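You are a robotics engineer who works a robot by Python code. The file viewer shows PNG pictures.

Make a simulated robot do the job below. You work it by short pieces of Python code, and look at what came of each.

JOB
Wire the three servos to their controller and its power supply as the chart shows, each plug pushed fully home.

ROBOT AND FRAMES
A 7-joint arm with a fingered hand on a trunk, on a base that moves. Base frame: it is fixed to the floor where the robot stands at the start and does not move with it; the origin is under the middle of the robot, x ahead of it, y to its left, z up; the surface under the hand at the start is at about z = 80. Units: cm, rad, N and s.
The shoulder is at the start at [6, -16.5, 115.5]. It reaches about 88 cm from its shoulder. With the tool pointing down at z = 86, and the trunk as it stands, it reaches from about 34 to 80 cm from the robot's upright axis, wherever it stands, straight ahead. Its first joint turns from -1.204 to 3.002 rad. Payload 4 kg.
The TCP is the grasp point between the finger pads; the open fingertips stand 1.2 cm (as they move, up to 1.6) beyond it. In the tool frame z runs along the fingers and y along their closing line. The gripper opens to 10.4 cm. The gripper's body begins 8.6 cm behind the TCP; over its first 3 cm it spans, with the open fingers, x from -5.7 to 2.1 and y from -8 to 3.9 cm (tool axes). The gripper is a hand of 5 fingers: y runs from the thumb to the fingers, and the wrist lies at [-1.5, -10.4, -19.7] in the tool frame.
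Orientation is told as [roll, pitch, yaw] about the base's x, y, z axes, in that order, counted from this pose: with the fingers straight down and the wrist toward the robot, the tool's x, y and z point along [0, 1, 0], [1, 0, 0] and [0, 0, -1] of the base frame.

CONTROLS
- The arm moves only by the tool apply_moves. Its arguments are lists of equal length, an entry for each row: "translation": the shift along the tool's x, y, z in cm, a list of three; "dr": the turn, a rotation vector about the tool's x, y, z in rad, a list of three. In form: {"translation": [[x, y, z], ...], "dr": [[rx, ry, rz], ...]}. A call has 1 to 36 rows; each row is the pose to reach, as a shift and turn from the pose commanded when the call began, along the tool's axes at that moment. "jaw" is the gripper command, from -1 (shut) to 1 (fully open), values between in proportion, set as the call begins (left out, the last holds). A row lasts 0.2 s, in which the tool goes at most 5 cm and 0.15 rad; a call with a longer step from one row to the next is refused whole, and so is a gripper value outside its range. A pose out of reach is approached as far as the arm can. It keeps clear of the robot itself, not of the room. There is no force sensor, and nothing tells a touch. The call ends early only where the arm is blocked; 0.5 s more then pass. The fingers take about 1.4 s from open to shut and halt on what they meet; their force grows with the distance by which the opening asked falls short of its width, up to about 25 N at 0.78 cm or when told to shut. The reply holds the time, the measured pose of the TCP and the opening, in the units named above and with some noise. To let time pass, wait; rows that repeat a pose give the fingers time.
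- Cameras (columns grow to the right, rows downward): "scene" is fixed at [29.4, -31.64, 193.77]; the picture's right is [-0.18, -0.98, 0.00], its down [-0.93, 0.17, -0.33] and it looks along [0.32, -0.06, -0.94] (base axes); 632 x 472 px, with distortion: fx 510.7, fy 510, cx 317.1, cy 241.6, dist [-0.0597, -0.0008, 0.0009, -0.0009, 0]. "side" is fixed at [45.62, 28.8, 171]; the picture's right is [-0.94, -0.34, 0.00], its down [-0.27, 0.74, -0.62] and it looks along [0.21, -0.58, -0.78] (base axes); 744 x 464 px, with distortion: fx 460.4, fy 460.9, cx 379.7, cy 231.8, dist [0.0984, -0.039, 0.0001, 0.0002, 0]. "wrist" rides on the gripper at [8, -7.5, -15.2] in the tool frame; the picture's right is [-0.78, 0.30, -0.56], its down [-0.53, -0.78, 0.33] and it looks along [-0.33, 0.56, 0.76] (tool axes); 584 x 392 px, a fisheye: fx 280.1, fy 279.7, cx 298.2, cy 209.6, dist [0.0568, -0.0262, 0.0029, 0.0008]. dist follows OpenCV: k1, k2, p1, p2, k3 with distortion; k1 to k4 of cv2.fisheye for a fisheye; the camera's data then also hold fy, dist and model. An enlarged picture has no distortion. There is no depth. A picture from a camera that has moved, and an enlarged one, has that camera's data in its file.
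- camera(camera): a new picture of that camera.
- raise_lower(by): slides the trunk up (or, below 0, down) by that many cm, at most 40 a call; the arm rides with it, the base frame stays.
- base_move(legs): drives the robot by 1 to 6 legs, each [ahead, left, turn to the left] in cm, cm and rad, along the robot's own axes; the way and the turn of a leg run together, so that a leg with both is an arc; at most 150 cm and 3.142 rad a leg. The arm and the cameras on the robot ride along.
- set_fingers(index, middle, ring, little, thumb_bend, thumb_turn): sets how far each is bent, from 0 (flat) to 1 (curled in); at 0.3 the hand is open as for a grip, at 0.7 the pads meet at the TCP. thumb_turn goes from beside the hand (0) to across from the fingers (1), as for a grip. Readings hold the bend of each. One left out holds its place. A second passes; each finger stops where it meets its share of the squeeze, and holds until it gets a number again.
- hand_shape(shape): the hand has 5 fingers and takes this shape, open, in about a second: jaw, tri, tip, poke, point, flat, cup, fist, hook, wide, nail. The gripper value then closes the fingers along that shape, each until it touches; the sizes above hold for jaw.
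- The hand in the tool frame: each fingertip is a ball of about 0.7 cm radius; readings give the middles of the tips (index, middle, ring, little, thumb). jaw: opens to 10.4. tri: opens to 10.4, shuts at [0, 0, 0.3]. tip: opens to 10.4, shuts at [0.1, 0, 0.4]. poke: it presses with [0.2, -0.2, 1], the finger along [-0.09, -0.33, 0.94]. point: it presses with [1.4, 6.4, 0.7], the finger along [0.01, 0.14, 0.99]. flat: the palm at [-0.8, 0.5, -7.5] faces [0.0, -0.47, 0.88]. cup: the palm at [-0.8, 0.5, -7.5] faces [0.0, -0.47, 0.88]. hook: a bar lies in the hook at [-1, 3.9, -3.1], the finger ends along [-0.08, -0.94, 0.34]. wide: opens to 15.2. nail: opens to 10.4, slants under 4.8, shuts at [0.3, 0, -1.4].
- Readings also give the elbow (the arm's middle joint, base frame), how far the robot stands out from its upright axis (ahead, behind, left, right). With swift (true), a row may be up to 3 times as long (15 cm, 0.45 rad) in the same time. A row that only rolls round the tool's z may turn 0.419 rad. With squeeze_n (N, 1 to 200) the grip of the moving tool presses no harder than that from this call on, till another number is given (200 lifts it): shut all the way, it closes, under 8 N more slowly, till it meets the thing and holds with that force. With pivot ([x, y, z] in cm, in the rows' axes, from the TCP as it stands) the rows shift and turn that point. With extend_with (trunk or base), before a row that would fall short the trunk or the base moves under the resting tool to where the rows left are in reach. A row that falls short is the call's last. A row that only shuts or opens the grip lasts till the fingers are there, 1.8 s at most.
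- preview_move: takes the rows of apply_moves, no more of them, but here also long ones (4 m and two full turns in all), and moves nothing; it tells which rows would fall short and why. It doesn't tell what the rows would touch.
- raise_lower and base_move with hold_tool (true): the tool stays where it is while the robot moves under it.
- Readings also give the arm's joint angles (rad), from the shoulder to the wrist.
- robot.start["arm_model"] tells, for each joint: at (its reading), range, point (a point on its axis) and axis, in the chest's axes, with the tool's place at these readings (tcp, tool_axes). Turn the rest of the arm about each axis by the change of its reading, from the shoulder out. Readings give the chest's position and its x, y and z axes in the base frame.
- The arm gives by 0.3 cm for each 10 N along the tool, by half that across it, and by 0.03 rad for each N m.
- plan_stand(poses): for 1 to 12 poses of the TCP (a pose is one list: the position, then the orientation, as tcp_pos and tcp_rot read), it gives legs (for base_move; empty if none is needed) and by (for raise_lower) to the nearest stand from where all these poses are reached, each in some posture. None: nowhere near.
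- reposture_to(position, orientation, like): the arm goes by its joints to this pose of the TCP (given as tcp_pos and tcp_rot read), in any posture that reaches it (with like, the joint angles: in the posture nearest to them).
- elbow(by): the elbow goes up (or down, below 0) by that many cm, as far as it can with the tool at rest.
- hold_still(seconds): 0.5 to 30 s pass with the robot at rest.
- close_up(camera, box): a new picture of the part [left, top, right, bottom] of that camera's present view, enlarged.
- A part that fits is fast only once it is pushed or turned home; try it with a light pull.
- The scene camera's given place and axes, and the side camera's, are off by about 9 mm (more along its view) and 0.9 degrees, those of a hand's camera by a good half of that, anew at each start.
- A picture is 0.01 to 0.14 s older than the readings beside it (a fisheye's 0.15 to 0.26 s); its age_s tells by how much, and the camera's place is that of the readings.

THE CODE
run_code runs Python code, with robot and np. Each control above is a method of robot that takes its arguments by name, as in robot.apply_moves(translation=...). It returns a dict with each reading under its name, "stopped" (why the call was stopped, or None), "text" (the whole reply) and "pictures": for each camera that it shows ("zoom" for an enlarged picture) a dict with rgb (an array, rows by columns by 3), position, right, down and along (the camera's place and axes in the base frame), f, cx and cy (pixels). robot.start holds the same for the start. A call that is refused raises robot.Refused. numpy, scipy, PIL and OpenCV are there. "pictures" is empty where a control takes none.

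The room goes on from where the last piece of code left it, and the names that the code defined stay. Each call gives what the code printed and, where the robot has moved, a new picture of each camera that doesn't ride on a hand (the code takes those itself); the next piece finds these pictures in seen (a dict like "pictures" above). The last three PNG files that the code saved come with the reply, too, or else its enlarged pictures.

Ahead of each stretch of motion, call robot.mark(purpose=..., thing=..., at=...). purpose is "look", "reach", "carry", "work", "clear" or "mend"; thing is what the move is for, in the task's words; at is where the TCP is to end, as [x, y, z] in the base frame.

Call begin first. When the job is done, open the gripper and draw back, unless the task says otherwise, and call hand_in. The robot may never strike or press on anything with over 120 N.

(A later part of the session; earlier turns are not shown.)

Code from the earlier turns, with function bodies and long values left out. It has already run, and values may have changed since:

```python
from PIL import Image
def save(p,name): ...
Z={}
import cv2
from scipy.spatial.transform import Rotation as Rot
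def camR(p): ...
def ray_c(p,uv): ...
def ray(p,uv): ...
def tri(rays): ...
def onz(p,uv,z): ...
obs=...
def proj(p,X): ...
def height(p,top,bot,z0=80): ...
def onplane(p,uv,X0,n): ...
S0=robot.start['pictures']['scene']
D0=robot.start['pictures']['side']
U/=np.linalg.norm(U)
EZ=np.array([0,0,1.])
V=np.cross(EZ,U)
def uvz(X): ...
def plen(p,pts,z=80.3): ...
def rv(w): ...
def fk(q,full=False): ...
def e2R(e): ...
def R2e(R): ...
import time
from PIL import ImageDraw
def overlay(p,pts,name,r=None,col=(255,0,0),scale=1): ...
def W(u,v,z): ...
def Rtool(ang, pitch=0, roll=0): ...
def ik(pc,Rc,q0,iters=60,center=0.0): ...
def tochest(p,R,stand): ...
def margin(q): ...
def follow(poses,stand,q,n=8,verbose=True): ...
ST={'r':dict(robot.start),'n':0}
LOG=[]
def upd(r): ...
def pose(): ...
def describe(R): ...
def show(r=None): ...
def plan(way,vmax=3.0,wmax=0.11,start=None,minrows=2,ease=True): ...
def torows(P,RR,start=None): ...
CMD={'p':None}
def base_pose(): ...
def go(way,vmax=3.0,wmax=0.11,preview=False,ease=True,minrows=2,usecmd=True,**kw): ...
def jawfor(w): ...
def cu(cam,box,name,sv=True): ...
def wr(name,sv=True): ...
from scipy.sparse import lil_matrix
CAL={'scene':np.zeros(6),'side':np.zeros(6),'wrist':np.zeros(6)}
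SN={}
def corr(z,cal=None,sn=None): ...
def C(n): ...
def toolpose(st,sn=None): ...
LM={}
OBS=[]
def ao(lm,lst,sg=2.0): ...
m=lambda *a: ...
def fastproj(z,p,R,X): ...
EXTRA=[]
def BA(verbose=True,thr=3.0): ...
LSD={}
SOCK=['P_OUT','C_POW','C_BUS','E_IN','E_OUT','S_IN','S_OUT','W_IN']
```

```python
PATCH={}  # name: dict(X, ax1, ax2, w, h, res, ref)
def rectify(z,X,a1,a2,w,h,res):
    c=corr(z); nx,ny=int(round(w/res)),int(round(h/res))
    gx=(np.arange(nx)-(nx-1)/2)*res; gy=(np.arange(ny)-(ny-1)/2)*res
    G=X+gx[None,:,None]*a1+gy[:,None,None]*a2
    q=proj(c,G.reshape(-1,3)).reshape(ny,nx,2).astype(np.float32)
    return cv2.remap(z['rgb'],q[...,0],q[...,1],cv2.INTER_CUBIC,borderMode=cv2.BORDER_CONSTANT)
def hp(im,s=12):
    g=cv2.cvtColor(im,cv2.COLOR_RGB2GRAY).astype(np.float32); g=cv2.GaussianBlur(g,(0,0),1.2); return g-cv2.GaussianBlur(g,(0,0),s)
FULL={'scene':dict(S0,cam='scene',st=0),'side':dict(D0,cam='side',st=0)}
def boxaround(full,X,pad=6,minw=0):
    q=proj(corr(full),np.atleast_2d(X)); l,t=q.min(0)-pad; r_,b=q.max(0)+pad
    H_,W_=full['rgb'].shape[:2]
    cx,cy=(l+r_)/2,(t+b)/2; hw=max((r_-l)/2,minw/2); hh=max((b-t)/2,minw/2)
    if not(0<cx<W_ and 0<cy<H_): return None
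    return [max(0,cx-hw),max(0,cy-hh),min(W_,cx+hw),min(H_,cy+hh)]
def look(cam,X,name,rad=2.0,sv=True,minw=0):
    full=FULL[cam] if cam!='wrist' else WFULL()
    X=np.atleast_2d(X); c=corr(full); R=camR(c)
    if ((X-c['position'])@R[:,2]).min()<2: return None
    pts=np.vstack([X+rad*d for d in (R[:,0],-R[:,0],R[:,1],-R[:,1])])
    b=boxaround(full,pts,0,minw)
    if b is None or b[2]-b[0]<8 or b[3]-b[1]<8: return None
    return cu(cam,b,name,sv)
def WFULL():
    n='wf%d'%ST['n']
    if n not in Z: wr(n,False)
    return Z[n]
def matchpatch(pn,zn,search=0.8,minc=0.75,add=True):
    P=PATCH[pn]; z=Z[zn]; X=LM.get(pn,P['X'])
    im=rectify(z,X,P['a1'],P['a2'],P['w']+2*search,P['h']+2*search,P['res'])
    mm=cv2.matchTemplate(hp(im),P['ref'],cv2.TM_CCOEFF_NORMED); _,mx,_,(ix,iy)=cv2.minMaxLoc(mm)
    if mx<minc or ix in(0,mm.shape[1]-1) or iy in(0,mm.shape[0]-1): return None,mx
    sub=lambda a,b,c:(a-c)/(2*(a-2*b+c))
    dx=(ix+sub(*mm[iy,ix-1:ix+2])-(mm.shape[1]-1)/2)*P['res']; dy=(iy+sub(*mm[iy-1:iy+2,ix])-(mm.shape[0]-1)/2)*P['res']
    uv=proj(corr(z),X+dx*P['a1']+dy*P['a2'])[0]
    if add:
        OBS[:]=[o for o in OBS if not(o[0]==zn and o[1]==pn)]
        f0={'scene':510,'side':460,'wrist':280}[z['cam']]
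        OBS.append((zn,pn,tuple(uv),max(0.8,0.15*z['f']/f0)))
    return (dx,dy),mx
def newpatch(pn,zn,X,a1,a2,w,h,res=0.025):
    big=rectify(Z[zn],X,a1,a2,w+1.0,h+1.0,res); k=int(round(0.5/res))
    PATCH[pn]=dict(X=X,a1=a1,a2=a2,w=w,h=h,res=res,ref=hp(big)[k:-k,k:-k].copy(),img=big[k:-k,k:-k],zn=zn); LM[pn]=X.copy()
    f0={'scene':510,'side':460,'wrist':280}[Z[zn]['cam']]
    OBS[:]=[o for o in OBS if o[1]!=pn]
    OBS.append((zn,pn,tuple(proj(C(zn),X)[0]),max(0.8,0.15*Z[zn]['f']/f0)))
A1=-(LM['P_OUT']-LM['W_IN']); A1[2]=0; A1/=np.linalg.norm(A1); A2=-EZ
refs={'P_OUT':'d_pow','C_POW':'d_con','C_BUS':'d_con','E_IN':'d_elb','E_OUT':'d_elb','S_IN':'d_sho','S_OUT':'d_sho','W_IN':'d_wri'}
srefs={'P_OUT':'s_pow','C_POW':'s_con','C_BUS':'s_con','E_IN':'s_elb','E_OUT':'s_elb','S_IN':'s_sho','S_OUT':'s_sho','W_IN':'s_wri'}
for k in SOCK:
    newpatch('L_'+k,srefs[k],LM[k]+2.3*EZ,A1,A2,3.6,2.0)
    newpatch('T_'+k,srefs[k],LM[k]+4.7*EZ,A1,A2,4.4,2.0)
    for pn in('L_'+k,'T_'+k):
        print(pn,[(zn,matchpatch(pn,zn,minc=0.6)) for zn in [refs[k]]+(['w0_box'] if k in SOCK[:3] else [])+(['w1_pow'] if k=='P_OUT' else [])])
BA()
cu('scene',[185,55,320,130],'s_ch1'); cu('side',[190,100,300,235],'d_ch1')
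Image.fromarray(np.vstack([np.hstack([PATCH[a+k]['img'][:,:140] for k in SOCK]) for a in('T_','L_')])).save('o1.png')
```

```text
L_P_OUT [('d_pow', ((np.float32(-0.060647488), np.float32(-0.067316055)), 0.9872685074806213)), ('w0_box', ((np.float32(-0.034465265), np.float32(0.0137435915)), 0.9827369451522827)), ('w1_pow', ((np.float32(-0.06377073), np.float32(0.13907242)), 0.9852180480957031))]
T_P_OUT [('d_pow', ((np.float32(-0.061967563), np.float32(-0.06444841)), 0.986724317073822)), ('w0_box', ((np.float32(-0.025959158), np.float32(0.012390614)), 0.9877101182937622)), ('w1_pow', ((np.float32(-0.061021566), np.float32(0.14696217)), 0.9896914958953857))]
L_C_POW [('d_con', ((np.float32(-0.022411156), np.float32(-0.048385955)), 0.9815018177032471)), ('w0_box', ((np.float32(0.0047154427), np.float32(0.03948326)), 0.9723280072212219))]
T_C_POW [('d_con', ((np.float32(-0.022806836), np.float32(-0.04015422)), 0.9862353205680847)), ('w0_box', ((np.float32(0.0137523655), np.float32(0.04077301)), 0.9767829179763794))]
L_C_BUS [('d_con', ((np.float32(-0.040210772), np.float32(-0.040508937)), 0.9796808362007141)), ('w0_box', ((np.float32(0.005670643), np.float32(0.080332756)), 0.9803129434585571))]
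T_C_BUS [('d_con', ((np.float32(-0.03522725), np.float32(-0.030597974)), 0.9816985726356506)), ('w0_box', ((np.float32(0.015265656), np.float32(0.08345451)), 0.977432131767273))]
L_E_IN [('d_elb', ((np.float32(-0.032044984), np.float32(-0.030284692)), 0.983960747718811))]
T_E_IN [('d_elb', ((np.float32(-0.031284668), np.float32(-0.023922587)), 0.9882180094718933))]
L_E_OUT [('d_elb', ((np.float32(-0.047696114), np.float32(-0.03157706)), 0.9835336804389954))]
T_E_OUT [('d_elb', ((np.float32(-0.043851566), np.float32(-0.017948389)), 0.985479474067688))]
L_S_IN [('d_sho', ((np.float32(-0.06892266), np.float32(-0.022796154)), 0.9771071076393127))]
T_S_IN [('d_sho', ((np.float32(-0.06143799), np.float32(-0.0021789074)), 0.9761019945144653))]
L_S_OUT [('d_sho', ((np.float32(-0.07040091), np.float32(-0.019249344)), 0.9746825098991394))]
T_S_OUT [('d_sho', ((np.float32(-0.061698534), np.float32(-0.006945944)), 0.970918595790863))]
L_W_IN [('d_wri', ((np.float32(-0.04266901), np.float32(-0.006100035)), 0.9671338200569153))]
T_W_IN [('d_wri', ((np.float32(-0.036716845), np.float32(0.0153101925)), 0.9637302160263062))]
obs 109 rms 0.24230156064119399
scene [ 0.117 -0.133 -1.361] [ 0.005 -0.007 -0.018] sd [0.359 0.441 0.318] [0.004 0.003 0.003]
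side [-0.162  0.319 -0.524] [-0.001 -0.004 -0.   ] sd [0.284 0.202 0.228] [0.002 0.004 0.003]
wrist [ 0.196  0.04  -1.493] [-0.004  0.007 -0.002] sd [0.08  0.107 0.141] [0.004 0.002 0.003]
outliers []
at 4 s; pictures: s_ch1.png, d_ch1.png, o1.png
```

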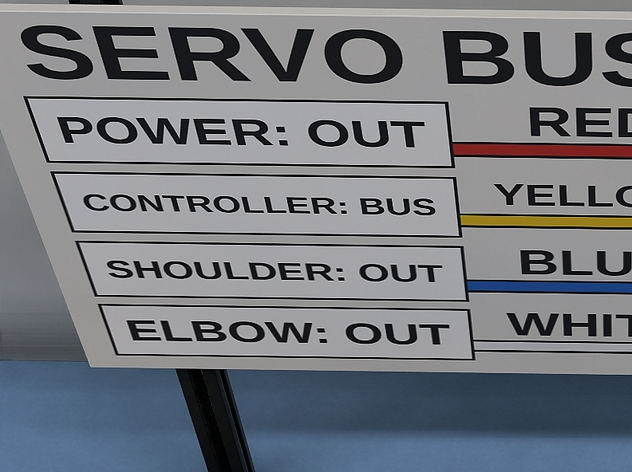

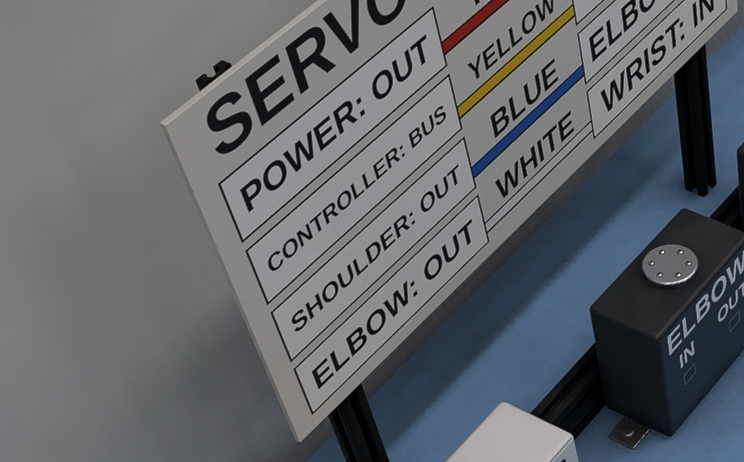

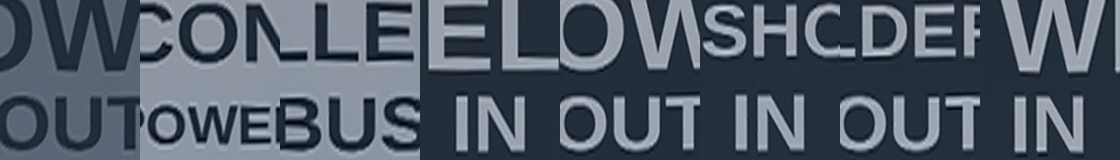

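```python
ao('pin2a',[('d1_hand',(228,205)),('w1_fing',(278,62))]); ao('pin2b',[('d1_hand',(249,239)),('w1_fing',(206,132))]); ao('pin2c',[('d1_hand',(453,192)),('w1_fing',(157,436)),('w1_blu',(493,454))])
ao('pin0a',[('d0_hand',(224,248)),('w0_fing',(254,188))]); ao('pin0b',[('d0_hand',(186,286)),('w0_fing',(169,221))]); ao('pin0c',[('d0_hand',(563,361)),('w0_thumb',(319,220))])
X,e=tri([ray(C('s_ch1'),(116,353)),ray(C('d_ch1'),(313,413)),ray(C('w1_chart'),(46,290))]); print(uvz(X),e)
X2,e=tri([ray(C('s_ch1'),(26,97)),ray(C('d_ch1'),(220,184))]); print(uvz(X2),e)
CH0=X
for i,(dv,dz) in enumerate([(3,1.8),(14,1.8),(3,6.5),(3,11),(14,6.5),(3,16)]):
    pn='CH%d'%i; newpatch(pn,'s_ch1',CH0+A1*dv+EZ*dz,A1,A2,5,3.5,res=0.04)
    print(pn,[(zn,matchpatch(pn,zn,minc=0.7)[1]) for zn in['d_ch1','w1_chart']])
for i,(dv,dz) in enumerate([(42,1.8),(42,16),(23,16)]):
    pn='CH%d'%(i+6); X=CH0+A1*dv+EZ*dz
    look('scene',X,'s_'+pn,7,False); look('side',X,'d_'+pn,7,False)
    newpatch(pn,'s_'+pn,X,A1,A2,5,3.5,res=0.04); print(pn,matchpatch(pn,'d_'+pn))
BA()
# table texture
cu('wrist',[110,110,290,290],'w1_tab'); cu('wrist',[150,240,290,390],'w1_tab2',False)
im=rectify(Z['w1_tab'],W(58,18,80.1),-V,-U,30,30,0.05); h=hp(im); Image.fromarray(np.clip(128+h*10,0,255).astype(np.uint8)).save('o1.png')
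z=look('side',W(58,18,80.1),'d_tab',14,False); im=rectify(z,W(58,18,80.1),-V,-U,30,30,0.05); h=hp(im); Image.fromarray(np.clip(128+h*10,0,255).astype(np.uint8)).save('o2.png')
```

```text
[98.691  0.862 96.156] [0.0744220194520286, 0.03955244323564969, 0.03908509406073386]
[ 98.706   0.854 114.85 ] [0.03558629625503047, 0.03558629625503007]
CH0 [('d_ch1', 0.9845508933067322), ('w1_chart', 0.9904989004135132)]
CH1 [('d_ch1', 0.98104327917099), ('w1_chart', 0.9851523637771606)]
CH2 [('d_ch1', 0.9816770553588867), ('w1_chart', 0.988099992275238)]
CH3 [('d_ch1', 0.9738333225250244), ('w1_chart', 0.9812023639678955)]
CH4 [('d_ch1', 0.9762243628501892), ('w1_chart', 0.9873040914535522)]
CH5 [('d_ch1', 0.9751406908035278), ('w1_chart', 0.9197466969490051)]
CH6 ((np.float32(0.005709457), np.float32(0.038616713)), 0.987491250038147)
CH7 ((np.float32(0.01646881), np.float32(0.08400528)), 0.9841432571411133)
CH8 ((np.float32(0.021944275), np.float32(0.058428038)), 0.9974598288536072)
obs 146 rms 0.23160872979085084
scene [ 0.253 -0.062 -1.387] [ 0.006 -0.008 -0.018] sd [0.29  0.34  0.283] [0.003 0.003 0.003]
side [-0.242  0.197 -0.601] [-0.002 -0.003 -0.001] sd [0.263 0.148 0.21 ] [0.002 0.004 0.002]
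wrist [ 0.161  0.035 -1.513] [-0.004  0.008 -0.002] sd [0.063 0.097 0.133] [0.003 0.002 0.003]
outliers []
at 4 s; pictures: w1_tab.png, o1.png, o2.png
```

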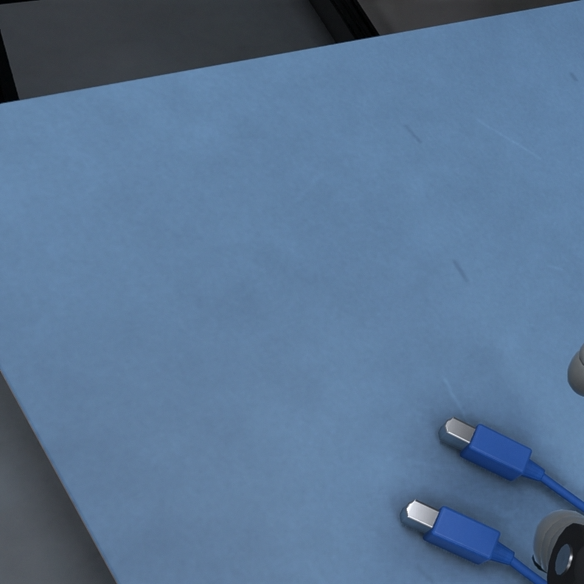

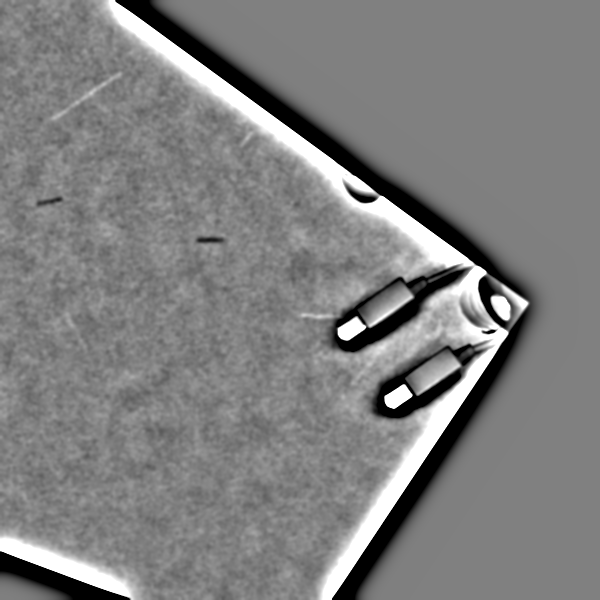

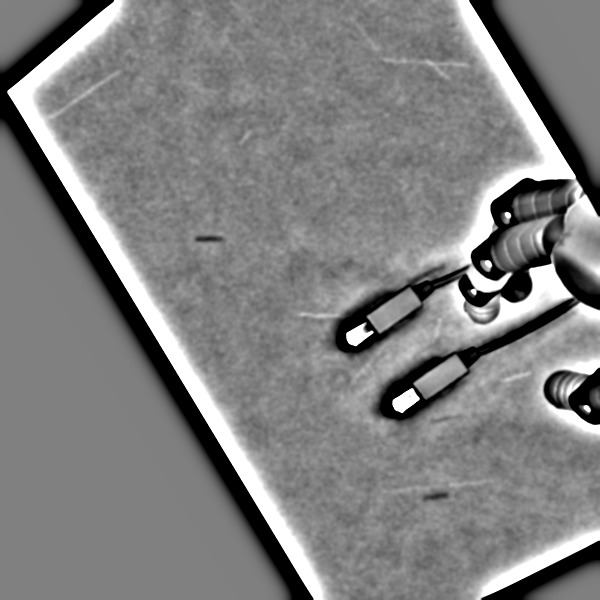

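```python
TZ=80.1
t0=time.time(); TAB=[]
def clean(im):
    a=im.astype(float); med=np.median(a.reshape(-1,3),0)
    return med[2]>med[0]+25 and (np.abs(cv2.GaussianBlur(a,(0,0),1.5)-med).max(2)>38).mean()<0.002
for uu in (52,70):
    for vv in range(25,-80,-17):
        zs=look('scene',W(uu,vv,TZ),'s_t%d_%d'%(uu,vv),10.5,False); zd=look('side',W(uu,vv,TZ),'d_t%d_%d'%(uu,vv),11,False)
        for du in(-4.5,4.5):
            for dv in(-4.25,4.25):
                X=W(uu+du,vv+dv,TZ); pn='G%d_%d'%(uu+du,vv+dv)
                if not clean(rectify(zs,X,-V,-U,6,6,0.05)): continue
                newpatch(pn,'s_t%d_%d'%(uu,vv),X,-V,-U,5,5,res=0.05); TAB.append(pn)
                if zd is not None: matchpatch(pn,'d_t%d_%d'%(uu,vv),search=0.6,minc=0.55)
                for zn in('w1_tab','w1_tab2'): matchpatch(pn,zn,search=0.6,minc=0.55)
print(len(TAB),time.time()-t0)
from collections import Counter
print(Counter(o[0][:3] for o in OBS if o[1] in TAB))
EXTRA[:]=[(SOCK,0.05),(TAB,0.03),(['L_P_OUT'],1)]
BA()
print([ (k,np.round(LM[k][2],2)) for k in TAB if k in LSD][:8])
for k in SOCK+['b1top','b2top','b2boot']: print(k,uvz(LM[k]),LSD[k])
```

```text
22 27.207274675369263
Counter({'s_t': 22, 'd_t': 16, 'w1_': 2})
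obs 182 rms 0.21143574915959498
scene [ 0.361 -0.001 -1.385] [ 0.007 -0.009 -0.018] sd [0.212 0.305 0.272] [0.003 0.002 0.003]
side [-0.203  0.202 -0.598] [-0.002 -0.004 -0.001] sd [0.219 0.13  0.207] [0.002 0.003 0.002]
wrist [ 0.166  0.037 -1.504] [-0.004  0.007 -0.001] sd [0.06  0.094 0.131] [0.003 0.002 0.003]
outliers []
[('G56_29', np.float64(79.95)), ('G56_-38', np.float64(79.95)), ('G56_-72', np.float64(79.95)), ('G65_29', np.float64(79.95)), ('G74_20', np.float64(79.95)), ('G74_29', np.float64(79.95)), ('G74_3', np.float64(79.95)), ('G74_12', np.float64(79.95))]
P_OUT [86.655 21.287 84.409] [0.187 0.146 0.222]
C_POW [86.896  3.779 84.397] [0.177 0.157 0.224]
C_BUS [86.999 -5.237 84.4  ] [0.179 0.17  0.224]
E_IN [ 87.193 -21.706  84.393] [0.195 0.208 0.224]
E_OUT [ 87.256 -27.696  84.395] [0.204 0.223 0.224]
S_IN [ 87.408 -40.714  84.391] [0.229 0.257 0.225]
S_OUT [ 87.484 -46.699  84.398] [0.242 0.274 0.225]
W_IN [ 87.663 -59.741  84.394] [0.274 0.313 0.225]
b1top [57.195 13.676 81.497] [0.101 0.083 0.223]
b2top [53.896 11.435 81.554] [0.097 0.084 0.245]
b2boot [55.25   9.391 80.863] [0.101 0.09  0.251]
at 4 s; pictures: 093_zoom.png, 094_zoom.png, 095_zoom.png
```

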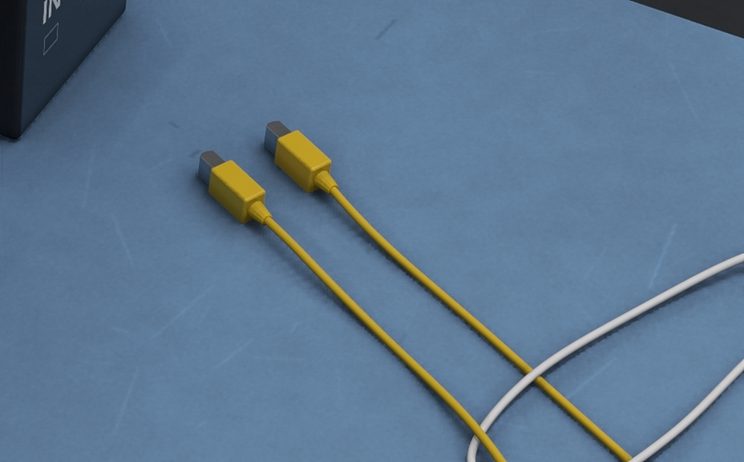

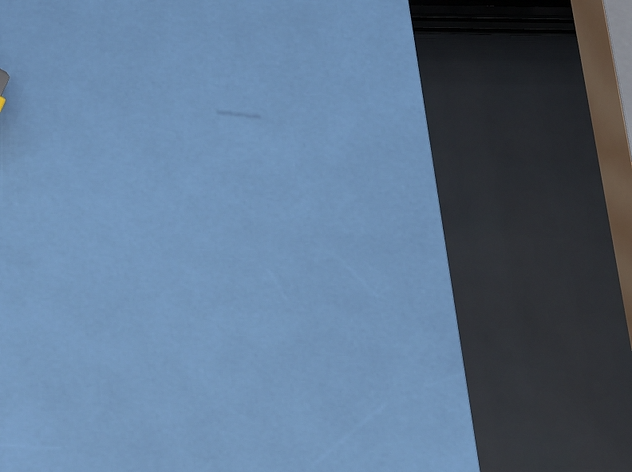

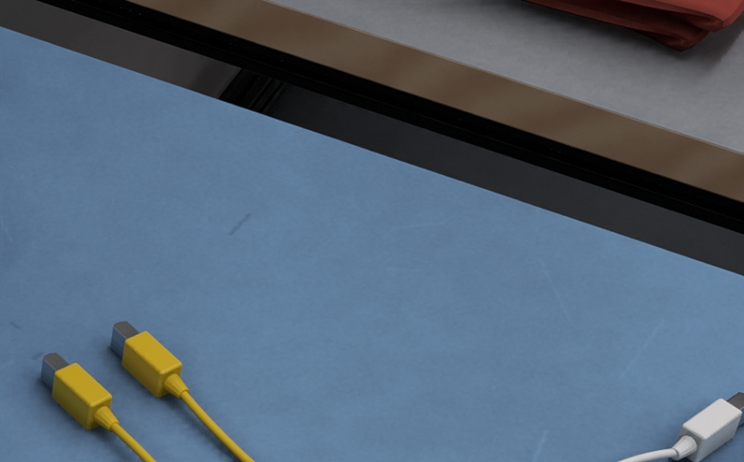

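```python
def dirv(ang): a=np.radians(ang); return np.cos(a)*U+np.sin(a)*V
def survey(maxd=70,names=None,verbose=True,ba=True):
    full=WFULL(); c=corr(full); got=[]
    for pn,P in PATCH.items():
        if names is not None and pn not in names: continue
        X=LM[pn]; d=X-c['position']; dist=np.linalg.norm(d); n=np.cross(P['a1'],P['a2'])
        if dist>maxd or d@c['along']/dist<0.45 or abs(d@n)/dist<0.25: continue
        q=proj(c,X)[0]
        if not(8<q[0]<576 and 8<q[1]<384): continue
        im=rectify(full,X,P['a1'],P['a2'],P['w'],P['h'],P['res']*4).astype(float); mean=im.reshape(-1,3).mean(0)
        if pn[0]=='G' and not(mean[2]>mean[0]+30 and im.reshape(-1,3).std(0).max()<14): continue
        if pn[0]!='G' and abs(mean.mean()-P['img'].mean())>0.45*P['img'].mean()+10: continue
        zn='w%d_%s'%(ST['n'],pn); z=look('wrist',X,zn,max(P['w'],P['h'])*0.75+0.8,False)
        if z is None: continue
        dxy,mx=matchpatch(pn,zn,search=0.7,minc=0.6 if pn[0]=='G' else 0.8)
        if dxy is not None: got.append((pn,round(float(dxy[0]),2),round(float(dxy[1]),2),round(mx,2)))
        else: del Z[zn]
    if verbose: print(got)
    if ba and got: BA(verbose)
    return got
def intool(X,st=None):
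    p,R=toolpose(ST['n'] if st is None else st); return (np.array(X)-p)@R
for k in('pin2a','pin2b','pin2c'): print(k,intool(LM[k],2))
P=np.array([onz(C('w1_blu'),q,81.5) for q in [(189,319),(334,385),(310,450),(165,384)]]); d=uvz(P[0]+P[3]-P[1]-P[2])/2; print(uvz(P.mean(0)),np.linalg.norm(d),np.degrees(np.arctan2(d[1],d[0])))
ang=124.3; c2=LM['b2top'].copy(); c2[2]=0
tgt=c2-0.2*dirv(ang)-0.62*dirv(ang-90)+84.0*EZ
robot.mark(purpose='reach',thing='blue cable plug',at=tgt.tolist())
go([(tgt,Rtool(ang,4))])
survey()
p,R=toolpose(ST['n'])
look('side',p-1.5*EZ,'d3_hand',6); look('wrist',p-1.5*EZ,'w3_hand',5)
```

```text
pin2a [ 1.908  3.6   -3.327]
pin2b [ 1.735  3.    -0.876]
pin2c [ 0.848 -3.506 -1.562]
[53.945 11.423 81.5  ] 2.6780857465919903 124.65337187964705
7 rows; off [-0.09  -0.053  0.   ] rot [-0.     0.004  0.002]
t 6.1 stopped None uvz [53.406 10.867 84.   ] ang 124.4 pitch 4.1 roll 0.2 w 3.36 q [1.079, 0.628, -1.333, 1.85, -2.396, 1.119, -2.267] chest [  0.36   -0.173 116.22 ]
  tips [[0.9, 2.27, 0.42], [-0.88, 2.32, 0.37], [-2.48, -0.64, -5.56], [-3.69, -0.8, -6.21], [0.01, -2.51, 0.27]] bend [0.57, 0.58, 0.95, 0.96, 0.57, 1.0]
[('L_P_OUT', 0.09, 0.2, 0.99), ('T_P_OUT', 0.08, 0.2, 0.99), ('L_C_POW', 0.11, 0.17, 0.98), ('T_C_POW', 0.11, 0.17, 0.99), ('L_C_BUS', 0.12, 0.15, 0.99), ('T_C_BUS', 0.12, 0.16, 0.99), ('CH0', 0.13, 0.12, 0.99), ('CH1', 0.14, 0.1, 0.97), ('G56_29', 0.3, 0.2, 0.9), ('G65_29', 0.3, 0.3, 0.93), ('G74_20', 0.19, 0.38, 0.9), ('G74_29', 0.3, 0.4, 0.95)]
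obs 194 rms 0.23476058531719554
scene [ 0.543 -0.018 -1.561] [ 0.006 -0.008 -0.017] sd [0.194 0.283 0.24 ] [0.003 0.002 0.003]
side [-0.236  0.143 -0.665] [-0.002 -0.003 -0.   ] sd [0.205 0.123 0.185] [0.001 0.003 0.002]
wrist [ 0.195  0.035 -1.418] [-0.006  0.007 -0.   ] sd [0.057 0.09  0.129] [0.002 0.002 0.003]
outliers []
at 6 s; pictures: scene, side, d3_hand.png, w3_hand.png
```

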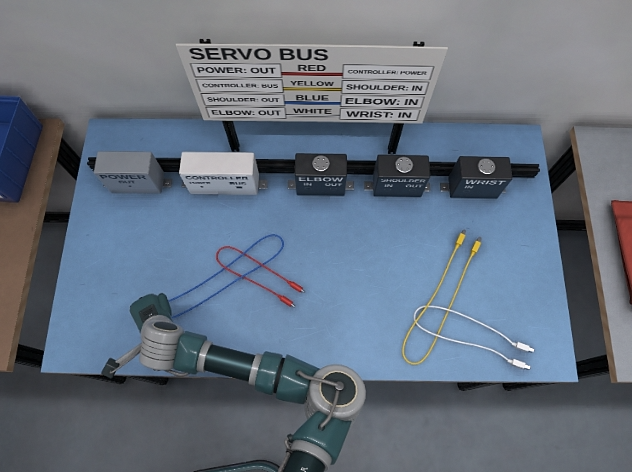

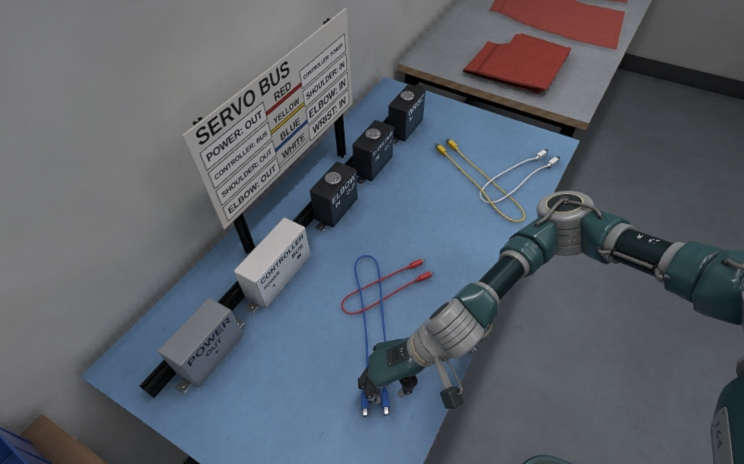

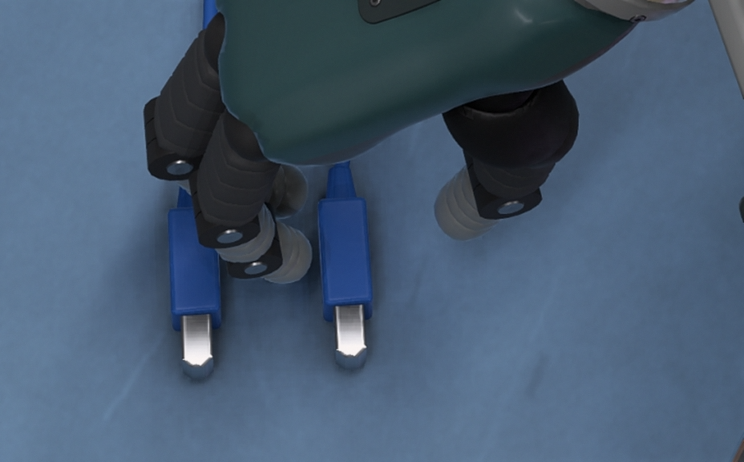

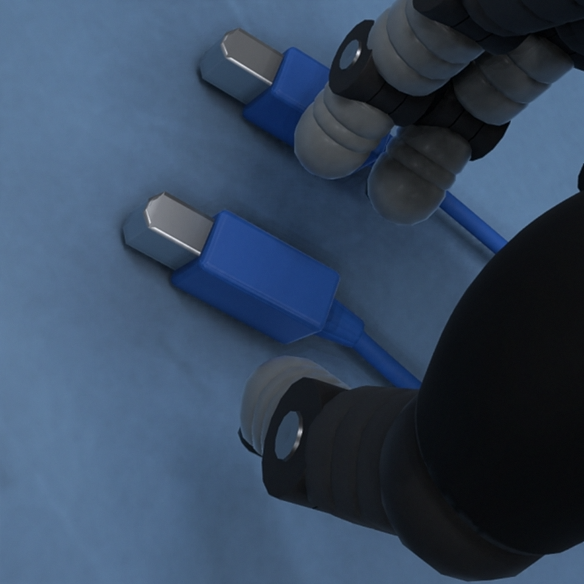

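```python
ao('b2top',[('w3_hand',m((220,210),(340,270),(322,328),(199,265))),('d3_hand',m((319,200),(366,197),(372,304),(325,306)))],3)
ao('b2boot',[('w3_hand',(359,335))],3)
ao('tip0',[('w3_hand',(333,140)),('d3_hand',(283,254))],3); ao('tip1',[('w3_hand',(405,185))],3); ao('tip4',[('d3_hand',(464,209))],3)
ao('pin3b',[('w3_hand',(351,53)),('d3_hand',(256,268))]); ao('pin3c',[('w3_hand',(289,435)),('d3_hand',(511,208))])
BA()
for k in ['b2top','b2boot','G56_29','S_OUT']: print(k,uvz(LM[k]),LSD[k])
print(intool(LM['b2top']),SN[3])
PL=dict(L=2.8,W=1.56,T=1.2,ML=1.15,MW=1.16,MT=0.8)
def boxedges(x0,x1,w,t):
    c=np.array([[x,y,z] for x in(x0,x1) for y in(-w/2,w/2) for z in(-t/2,t/2)])
    return [(c[i],c[j]) for i in range(8) for j in range(i+1,8) if bin(i^j).count('1')==1]
def drawplug(zn,Xc,R,name,extra=None,scale=1,round_=False):
    # plug frame: x to the tip, y wide, z thin; Xc body centre
    c=C(zn); im=Image.fromarray(Z[zn]['rgb']).convert('RGB')
    if scale!=1: im=im.resize((im.width*scale,im.height*scale),Image.BICUBIC)
    d=ImageDraw.Draw(im); sc=lambda q:q*scale+(scale-1)/2
    if Xc is not None:
      for a,b in boxedges(-PL['L']/2,PL['L']/2,PL['W'],PL['T'])+boxedges(PL['L']/2,PL['L']/2+PL['ML'],PL['MW'],PL['MT']):
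        q=sc(proj(c,Xc+np.array([a,b])@R.T)); d.line(q.ravel().tolist(),fill=(255,255,0))
    for X,r in (extra or []):
        q=sc(proj(c,X)[0]); rr=max(1.5,r*scale*c['f']/((X-c['position'])@c['along'])); d.ellipse([q[0]-rr,q[1]-rr,q[0]+rr,q[1]+rr],outline=(255,0,0))
    im.save(name)
def tipsW(st=None):
    st=ST['n'] if st is None else st; p,R=toolpose(st); return p+np.array(LOG[st]['fingertips'])@R.T
d=dirv(124.6); Rp=np.array([d,EZ,np.cross(d,EZ)]).T
Xc=LM['b2top'].copy(); Xc[2]=LM['G56_29'][2]+0.78
drawplug('w3_hand',Xc,Rp,'o1.png',[(t,0.7) for t in tipsW()[[0,1,4]]],2)
drawplug('d3_hand',Xc,Rp,'o2.png',[(t,0.7) for t in tipsW()[[0,1,4]]],1)
```

```text
obs 205 rms 0.27498665306332915
scene [ 0.471 -0.01  -1.446] [ 0.006 -0.008 -0.018] sd [0.184 0.281 0.232] [0.003 0.002 0.003]
side [-0.171  0.18  -0.596] [-0.002 -0.004 -0.001] sd [0.202 0.12  0.173] [0.001 0.003 0.002]
wrist [ 0.146  0.006 -1.451] [-0.007  0.007 -0.001] sd [0.048 0.073 0.107] [0.002 0.002 0.003]
outliers []
b2top [53.88  11.391 81.317] [0.074 0.062 0.17 ]
b2boot [55.241  9.336 80.635] [0.08  0.066 0.177]
G56_29 [56.563 29.293 79.638] [0.095 0.073 0.137]
S_OUT [ 87.576 -46.942  84.111] [0.223 0.198 0.154]
[-0.063  0.636  2.723] [ 0.042  0.052  0.04   0.001 -0.     0.   ]
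at 6 s; pictures: o1.png, o2.png
```

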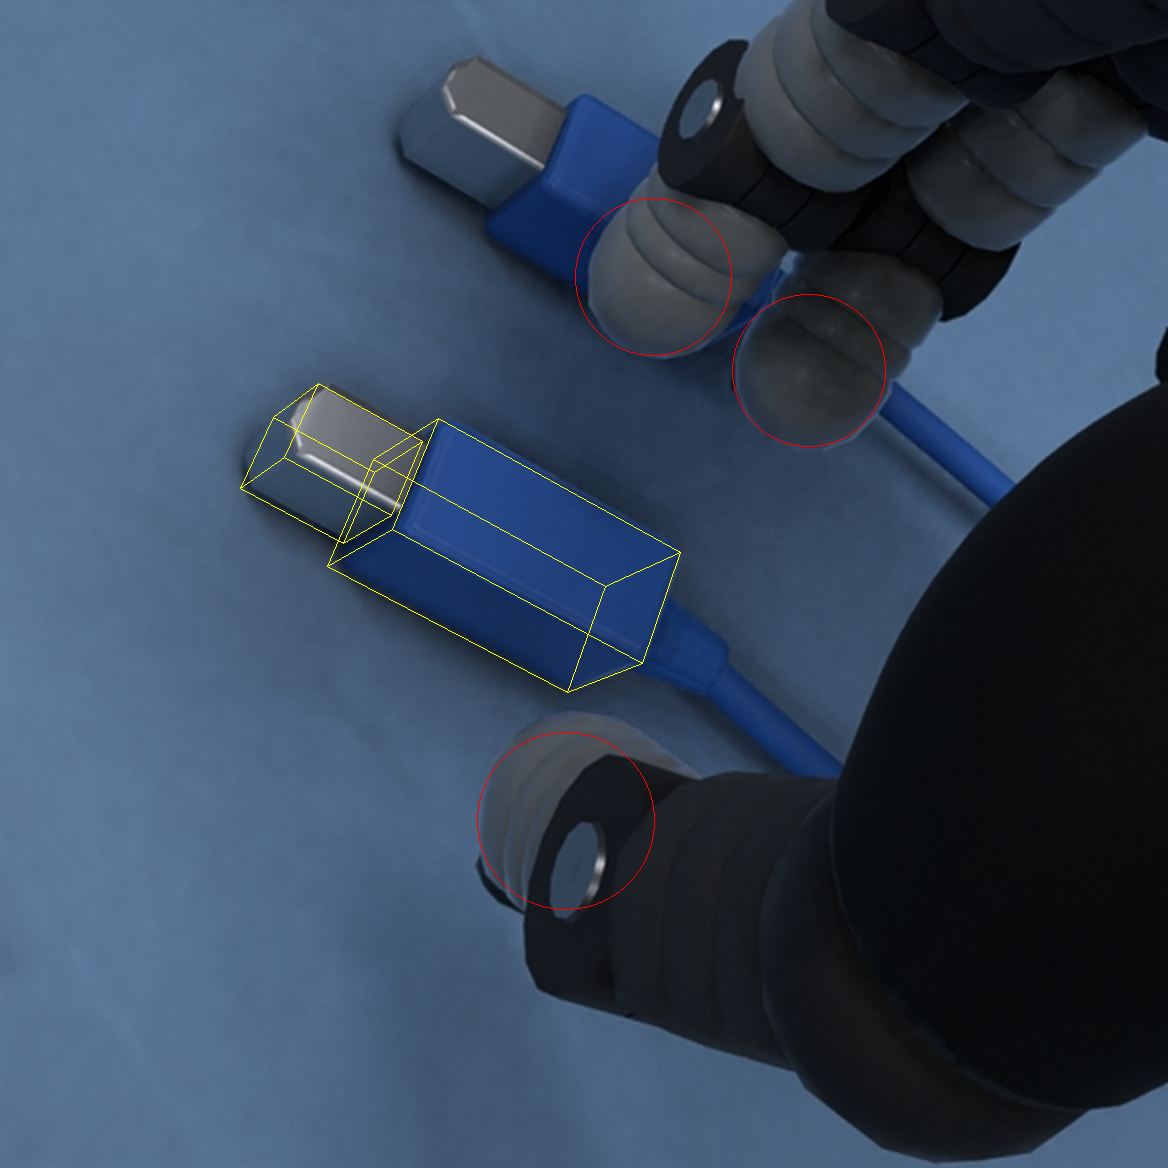

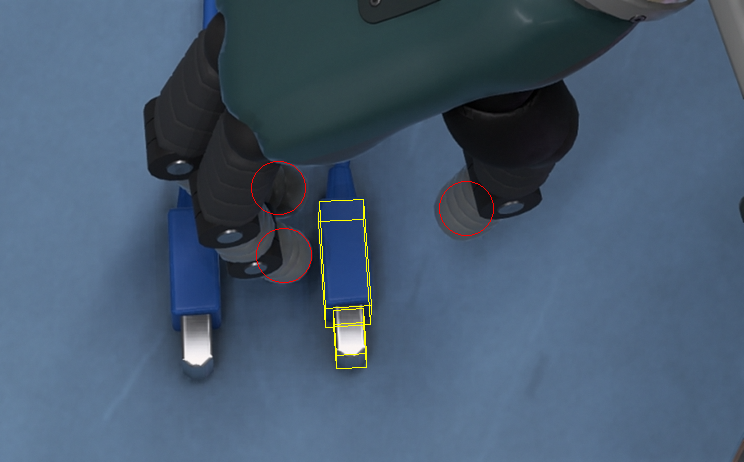

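```python
PL.update(L=2.72,W=1.6)
ang=124.5; c2=LM['b2top'].copy(); c2[2]=0
tgt=c2-0.15*dirv(ang)-0.65*dirv(ang-90)+81.25*EZ
robot.mark(purpose='reach',thing='blue cable plug',at=tgt.tolist())
go([(tgt,Rtool(ang,4))],vmax=1.5)
survey()
p,R=toolpose(ST['n'])
look('side',p,'d4_hand',4); look('wrist',p,'w4_hand',4)
```

```text
4 rows; off [-0.031 -0.044  0.19 ] rot [ 0.004 -0.001 -0.001]
t 7.4 stopped None uvz [53.399 10.856 81.44 ] ang 124.5 pitch 4.2 roll -0.1 w 3.38 q [1.037, 0.621, -1.354, 1.819, -2.445, 1.068, -2.262] chest [  0.333  -0.189 116.21 ]
  tips [[0.9, 2.27, 0.42], [-0.88, 2.32, 0.37], [-2.48, -0.64, -5.56], [-3.69, -0.8, -6.21], [0.01, -2.51, 0.27]] bend [0.57, 0.58, 0.95, 0.96, 0.57, 1.0]
[('L_P_OUT', -0.07, -0.11, 0.99), ('T_P_OUT', -0.07, -0.1, 0.99), ('L_C_POW', -0.14, -0.11, 0.98), ('T_C_POW', -0.15, -0.1, 0.99), ('L_C_BUS', -0.19, -0.11, 0.98), ('T_C_BUS', -0.19, -0.1, 0.99), ('CH0', -0.17, -0.01, 0.98), ('G56_29', -0.24, -0.28, 0.88), ('G65_29', -0.21, -0.33, 0.94), ('G74_20', -0.16, -0.33, 0.91), ('G74_29', -0.2, -0.34, 0.95)]
obs 216 rms 0.27447644132273735
scene [ 0.412  0.131 -1.414] [ 0.008 -0.008 -0.019] sd [0.179 0.273 0.222] [0.003 0.002 0.003]
side [-0.053  0.273 -0.612] [-0.001 -0.005 -0.001] sd [0.197 0.117 0.166] [0.001 0.003 0.002]
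wrist [ 0.102  0.048 -1.488] [-0.004  0.009 -0.002] sd [0.046 0.071 0.105] [0.002 0.002 0.003]
outliers []
at 8 s; pictures: scene, side, d4_hand.png, w4_hand.png
```

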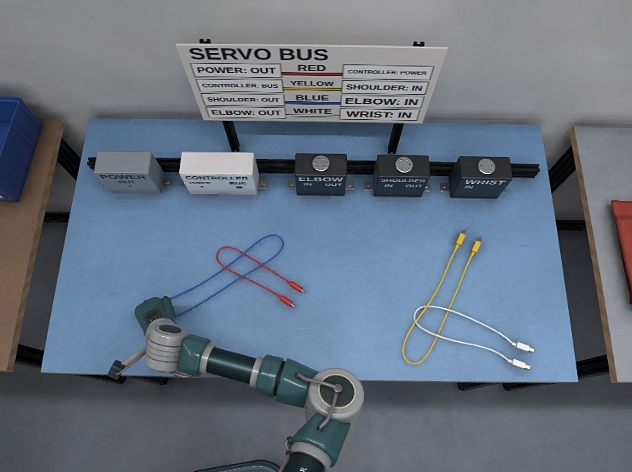

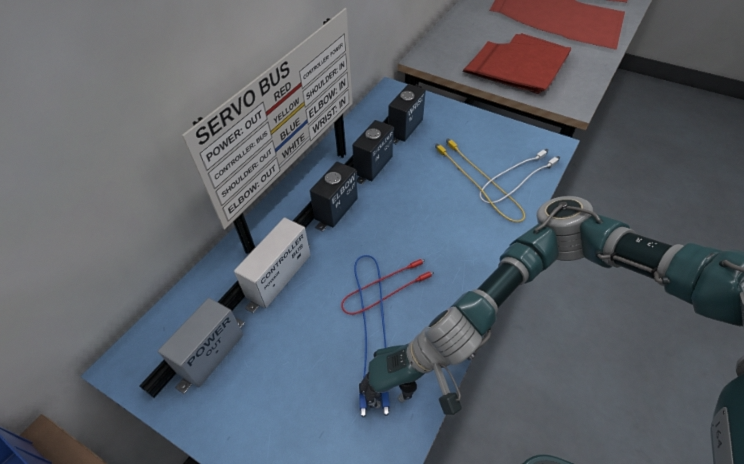

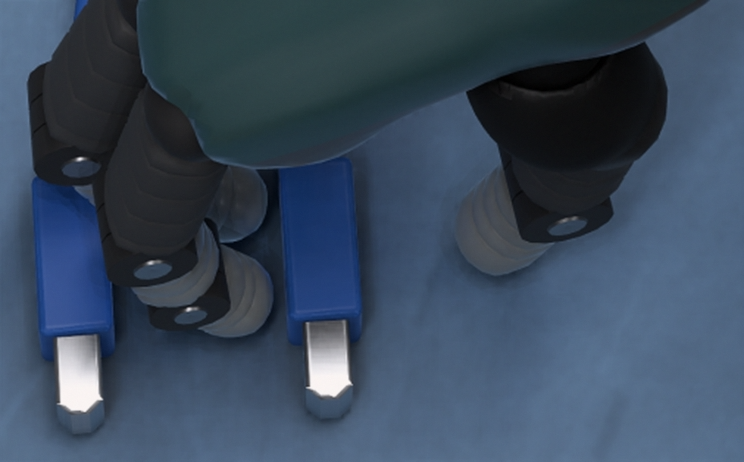

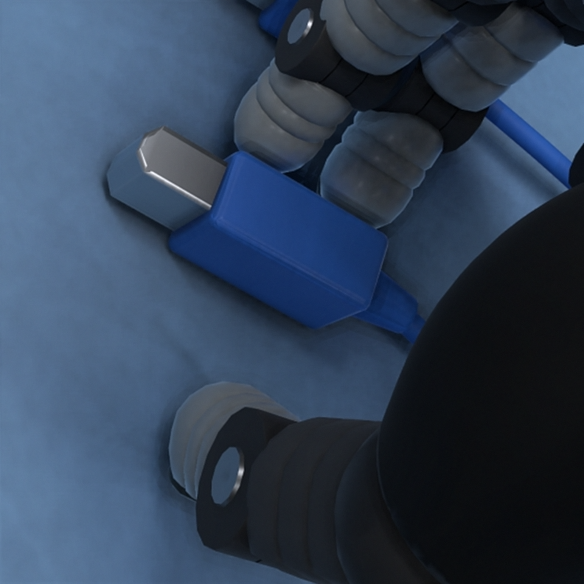

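```python
for n in['w0','w1','w3_hand','w4_hand','wf4']:
    z=Z[n]; p=np.array(LOG[z['st']]['tcp_pos']);R=e2R(LOG[z['st']]['tcp_rot'])
    print(n,(z['position']-p)@R,Rot.from_matrix(R.T@camR(z)).as_rotvec(),z['age_s'])
z=wr('tmp',False); print(z['position'],Z['wf4']['position'],z['age_s'])
print(SN)
for s in range(len(LOG)):
    l=LOG[s]; pc,Rc=fk(np.array(l['joint angles'])); A=np.array(l['chest axes']).T
    print(s,np.array(l['chest position'])+A@pc-l['tcp_pos'],Rot.from_matrix(A@Rc@e2R(l['tcp_rot']).T).as_rotvec(),l['chest position'],l['robot x, y, heading'])
```

```text
w0 [  8.022  -7.417 -15.281] [-0.671  0.672  2.509] 0.161
w1 [  8.145  -7.56  -15.01 ] [-0.673  0.673  2.503] 0.167
w3_hand [  8.13   -7.55  -15.242] [-0.675  0.675  2.504] 0.19
w4_hand [  8.152  -7.3   -15.14 ] [-0.673  0.668  2.506] 0.173
wf4 [  8.153  -7.3   -15.15 ] [-0.673  0.669  2.506] 0.173
[44.98  3.85 97.12] [44.98  3.85 97.13] 0.173
{0: array([ 0.001,  0.006, -0.015, -0.   ,  0.001,  0.001]), 2: array([-0.003, -0.034, -0.018, -0.   ,  0.   , -0.001]), 3: array([0.113, 0.066, 0.097, 0.002, 0.   , 0.   ]), 4: array([-0.109, -0.038, -0.067, -0.001, -0.001, -0.001])}
0 [-0.345  0.133  0.121] [-0.002 -0.003 -0.001] [0.2, -0.38, 115.5] [0.15, 0.24, -0.001]
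1 [-0.369  0.165  0.131] [-0.002 -0.003 -0.001] [0.19, -0.38, 115.5] [0.15, 0.24, -0.001]
2 [-0.297  0.249  0.027] [-0.002 -0.003  0.002] [0.32, -0.25, 116.22] [0.15, 0.24, -0.001]
3 [-0.17   0.256  0.181] [-0.001 -0.004 -0.001] [0.32, -0.24, 116.22] [0.15, 0.24, -0.001]
4 [-0.238  0.328  0.1  ] [-0.003 -0.002  0.001] [0.29, -0.25, 116.21] [0.15, 0.24, -0.001]
at 8 s; pictures: none, as the robot has not moved
```

```python
import inspect
HEp=np.array([8.08,-7.47,-15.18]); HER=rv([-0.673,0.672,2.5055])
CAMREAD={}; PM={}
def fixwrist(z):
    if z['cam']!='wrist' or z.get('fixed'): return
    s=z['st']; p=np.array(LOG[s]['tcp_pos'],float);R=e2R(LOG[s]['tcp_rot'])
    if s not in CAMREAD:
        CAMREAD[s]=(np.array(z['position']),camR(z))
        Rt=CAMREAD[s][1]@HER.T; w=Rot.from_matrix(Rt@R.T).as_rotvec(); pt=CAMREAD[s][0]-rv(w/2)@R@HEp
        PM[s]=np.r_[(pt-p)/2,w/2]
    Rc=R@HER; z.update(position=p+R@HEp,right=Rc[:,0],down=Rc[:,1],along=Rc[:,2],fixed=True,_R=Rc)
for z in Z.values(): fixwrist(z)
_cu,_wr=cu,wr
def cu(cam,box,name,sv=True):
    z=_cu(cam,box,name,sv); fixwrist(z); return z
def wr(name,sv=True):
    z=_wr(name,sv); fixwrist(z); return z
print(PM)
def BA(verbose=True,thr=3.0):
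    bylm={}
    for o in OBS: bylm.setdefault(o[1],[]).append(o)
    names=sorted(k for k,v in bylm.items() if not k.startswith('tip') and len({(Z[o[0]]['cam'],Z[o[0]]['st'] if Z[o[0]]['cam']=='wrist' or k.startswith('H_') else 0) for o in v})>=2)
    ns=set(names); ob=[o for o in OBS if o[1] in ns or o[1].startswith('tip')]
    for k in names:
        if k not in LM:
            rs=[ray(C(o[0]),o[2]) for o in bylm[k]]
            if k.startswith('H_'):
                tp=[toolpose(Z[o[0]]['st']) for o in bylm[k]]; rs=[(R.T@(a-p),R.T@d) for (a,d),(p,R) in zip(rs,tp)]
            LM[k]=tri(rs)[0]
    sts=sorted({Z[o[0]]['st'] for o in ob if Z[o[0]]['cam']=='wrist' or o[1][:2] in('ti','H_')})
    cams=['scene','side','wrist']; li={k:18+6*len(sts)+3*i for i,k in enumerate(names)}; si={s:18+6*i for i,s in enumerate(sts)}
    x0=np.r_[np.concatenate([CAL[c] for c in cams]),np.concatenate([SN.get(s,np.zeros(6)) for s in sts]),np.concatenate([LM[k] for k in names])]
    pr=np.r_[[.6,.6,1.2]+[.011]*3,[.6,.6,1.2]+[.011]*3,[.35,.35,.9]+[.006]*3,np.concatenate([SPR.get(s,[.07]*3+[.0022]*3) for s in sts])]
    pm=np.r_[np.zeros(18),np.concatenate([PM.get(s,np.zeros(6)) for s in sts])]
    for o in ob:
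        if '_R' not in Z[o[0]]: Z[o[0]]['_R']=camR(Z[o[0]])
    N=len(ob); zs=[Z[o[0]] for o in ob]
    ci=np.array([cams.index(z['cam']) for z in zs]); P0=np.array([z['position'] for z in zs],float); R0=np.array([z['_R'] for z in zs])
    F=np.array([z['f'] for z in zs]); CC=np.array([[z['cx'],z['cy']] for z in zs]); UV=np.array([o[2] for o in ob],float); SG=np.array([o[3] for o in ob],float)
    istip=np.array([o[1][:3]=='tip' for o in ob]); ish=np.array([o[1][:2]=='H_' for o in ob]); isw=ci==2
    sidx=np.array([sts.index(z['st']) if z['st'] in si else 0 for z in zs]); lidx=np.array([names.index(o[1]) if o[1] in ns else 0 for o in ob])
    TPp=np.array([LOG[s]['tcp_pos'] for s in sts],float)[sidx]; TPR=np.array([e2R(LOG[s]['tcp_rot']) for s in sts])[sidx]
    TIP=np.array([LOG[z['st']]['fingertips'][int(o[1][3])] if t else [0,0,0] for o,z,t in zip(ob,zs,istip)],float)
    mv=lambda A,b:np.einsum('nij,nj->ni',A,b); n0=len(pr)
    exi=[(np.array([li[k]+2 for k in ks if k in li]),sg) for ks,sg in EXTRA]
    def res(x):
        cal=x[:18].reshape(3,6); sn=x[18:n0].reshape(-1,6); lm=x[n0:].reshape(-1,3)
        p=P0+mv(R0,cal[ci,:3]); R=R0@Rot.from_rotvec(cal[:,3:]).as_matrix()[ci]; Rs=Rot.from_rotvec(sn[:,3:]).as_matrix()[sidx]; ts=sn[sidx,:3]
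        p=np.where(isw[:,None],TPp+mv(Rs,p-TPp)+ts,p); R=np.where(isw[:,None,None],Rs@R,R)
        X=np.where(istip[:,None],TIP,lm[lidx]); X=np.where((istip|ish)[:,None],TPp+ts+mv(Rs@TPR,X),X)
        Xc=np.einsum('ni,nij->nj',X-p,R); sg=np.where(istip,np.hypot(SG,0.1*F/Xc[:,2]),SG)
        out=(F[:,None]*Xc[:,:2]/Xc[:,2:]+CC-UV)/sg[:,None]
        return np.concatenate([out.ravel(),(x[:n0]-pm)/pr]+[(x[i]-x[i].mean())/sg for i,sg in exi if len(i)])
    x=x0.copy()
    for it in range(8):
        r=res(x); J=np.empty((len(r),len(x)))
        for j in range(len(x)):
            xx=x.copy(); xx[j]+=1e-6; J[:,j]=(res(xx)-r)/1e-6
        w=np.ones(len(r)); e=np.linalg.norm(r[:2*N].reshape(-1,2),axis=1)
        if it>1: w[:2*N]=np.repeat(1/np.sqrt(1+(e/2.5)**2),2)
        H=(J*w[:,None]**2).T@J+1e-6*np.eye(len(x)); dx=-np.linalg.solve(H,J.T@(w**2*r)); x+=dx
        if it>1 and np.abs(dx).max()<2e-3: break
    CAL.update({c:x[6*i:6*i+6] for i,c in enumerate(cams)}); SN.update({s:x[j:j+6] for s,j in si.items()}); LM.update({k:x[j:j+3] for k,j in li.items()})
    sd=np.sqrt(np.diag(np.linalg.inv(H))); r=res(x); e=np.linalg.norm(r[:2*N].reshape(-1,2),axis=1)
    LSD.update({k:sd[j:j+3] for k,j in li.items()})
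    if verbose:
        print('obs',N,'rms %.2f'%np.sqrt((e**2).mean()/2),'wrist',CAL['wrist'],'sd',sd[12:15],'state',SN.get(ST['n']),'table z %.2f'%tablez(),'outliers',[(ob[i][0],ob[i][1],round(float(e[i]),1)) for i in np.where(e>thr)[0]])
SPR={}
def tablez(): return float(np.mean([LM[k][2] for k in TAB if k in LSD]))
ao('b2top',[('w4_hand',m((237,150),(389,233),(367,308),(212,219)))],3)
ao('pin4b',[('w4_hand',(300,25)),('d4_hand',(191,315))]); ao('pin4c',[('w4_hand',(228,475)),('d4_hand',(567,225))])
ao('tip0',[('d4_hand',(231,294)),('w4_hand',(283,126))],3); ao('tip4',[('d4_hand',(501,231))],3)
BA(); print(CAL,SN)
for k in ['b2top','b2boot','G56_29','S_OUT']: print(k,uvz(LM[k]),LSD[k])
print(uvz(tipsW()),intool(LM['b2top']))
```

```text
{0: array([ 0.019, -0.025,  0.045,  0.001,  0.   , -0.001]), 2: array([-0.05 ,  0.028, -0.076, -0.   , -0.001,  0.001]), 3: array([-0.034,  0.007,  0.039,  0.   , -0.001,  0.   ]), 4: array([ 0.056,  0.061, -0.015, -0.001,  0.001, -0.   ])}
obs 224 rms 0.25 wrist [ 0.064  0.012 -1.536 -0.006  0.008 -0.   ] sd [0.053 0.077 0.118] state [-0.036  0.037 -0.11  -0.002  0.    -0.001] table z 79.85 outliers []
{'scene': array([ 0.328,  0.105, -1.282,  0.007, -0.008, -0.017]), 'side': array([-0.148,  0.271, -0.504, -0.002, -0.003, -0.   ]), 'wrist': array([ 0.064,  0.012, -1.536, -0.006,  0.008, -0.   ])} {0: array([ 0.031, -0.045,  0.022,  0.001,  0.001, -0.002]), 2: array([-0.07 ,  0.007, -0.128, -0.001, -0.   ,  0.001]), 3: array([ 0.069,  0.072,  0.206,  0.002, -0.003, -0.   ]), 4: array([-0.036,  0.037, -0.11 , -0.002,  0.   , -0.001])}
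b2top [53.834 11.437 81.449] [0.077 0.065 0.158]
b2boot [55.189  9.386 80.781] [0.082 0.072 0.182]
G56_29 [56.5   29.282 79.85 ] [0.104 0.085 0.141]
S_OUT [ 87.363 -46.715  84.309] [0.25  0.223 0.159]
[[54.705 12.933 80.977]
 [55.752 11.493 80.9  ]
 [54.445  8.153 86.698]
 [55.021  7.028 87.26 ]
 [51.268  9.492 81.059]] [ 0.193  0.706 -0.105]
at 8 s; pictures: none, as the robot has not moved
```

```python
p0,R0=base_pose(); yd=dirv(124.5-90)
def flickpts(gap,h0,thmax=65,n=5,sgn=1):
    out=[(-gap,0.0)]
    for th in np.radians(np.linspace(0,thmax,n+1)[1:]):
        a,b=1.92,h0-0.35*th
        out.append((a*np.cos(th)-b*np.sin(th)-1.92-gap,a*np.sin(th)+b*np.cos(th)-h0))
    return out
fp=flickpts(0.27,1.08); print(np.round(fp,2))
P=np.array([p0+a*yd+b*EZ for a,b in fp]); RR=np.array([R0]*len(P))
def run(P,RR,**kw):
    r=upd(robot.apply_moves(**torows(P,RR,base_pose()),**kw)); p,R=pose()
    CMD['p']=(P[-1],RR[-1]) if r['stopped'] is None else None
    print(len(P),'rows; off',uvz(p-P[-1]),'rot',Rot.from_matrix(R@RR[-1].T).as_rotvec()); show(r)
    if r['stopped']: print(r['text'])
    return r
robot.mark(purpose='work',thing='blue cable plug (tip it onto its wide face)',at=P[-1].tolist())
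run(P,RR)
p,R=pose()
look('side',p-EZ,'d5_hand',5); look('wrist',p-EZ,'w5_hand',4.5)
```

```text
[[-0.27  0.  ]
 [-0.54  0.33]
 [-0.87  0.59]
 [-1.23  0.78]
 [-1.61  0.9 ]
 [-2.    0.95]]
6 rows; off [-0.025  0.05  -0.039] rot [ 0.003  0.001 -0.001]
t 9.0 stopped None uvz [51.759  9.818 82.16 ] ang 124.4 pitch 4.2 roll -0.0 w 3.34 q [1.033, 0.667, -1.351, 1.904, -2.452, 1.1, -2.232] chest [  0.335  -0.199 116.22 ]
  tips [[0.9, 2.27, 0.42], [-0.95, 2.4, 0.44], [-2.48, -0.64, -5.56], [-3.69, -0.8, -6.21], [0.01, -2.51, 0.27]] bend [0.57, 0.57, 0.95, 0.96, 0.57, 1.0]
at 9 s; pictures: scene, side, d5_hand.png, w5_hand.png
```

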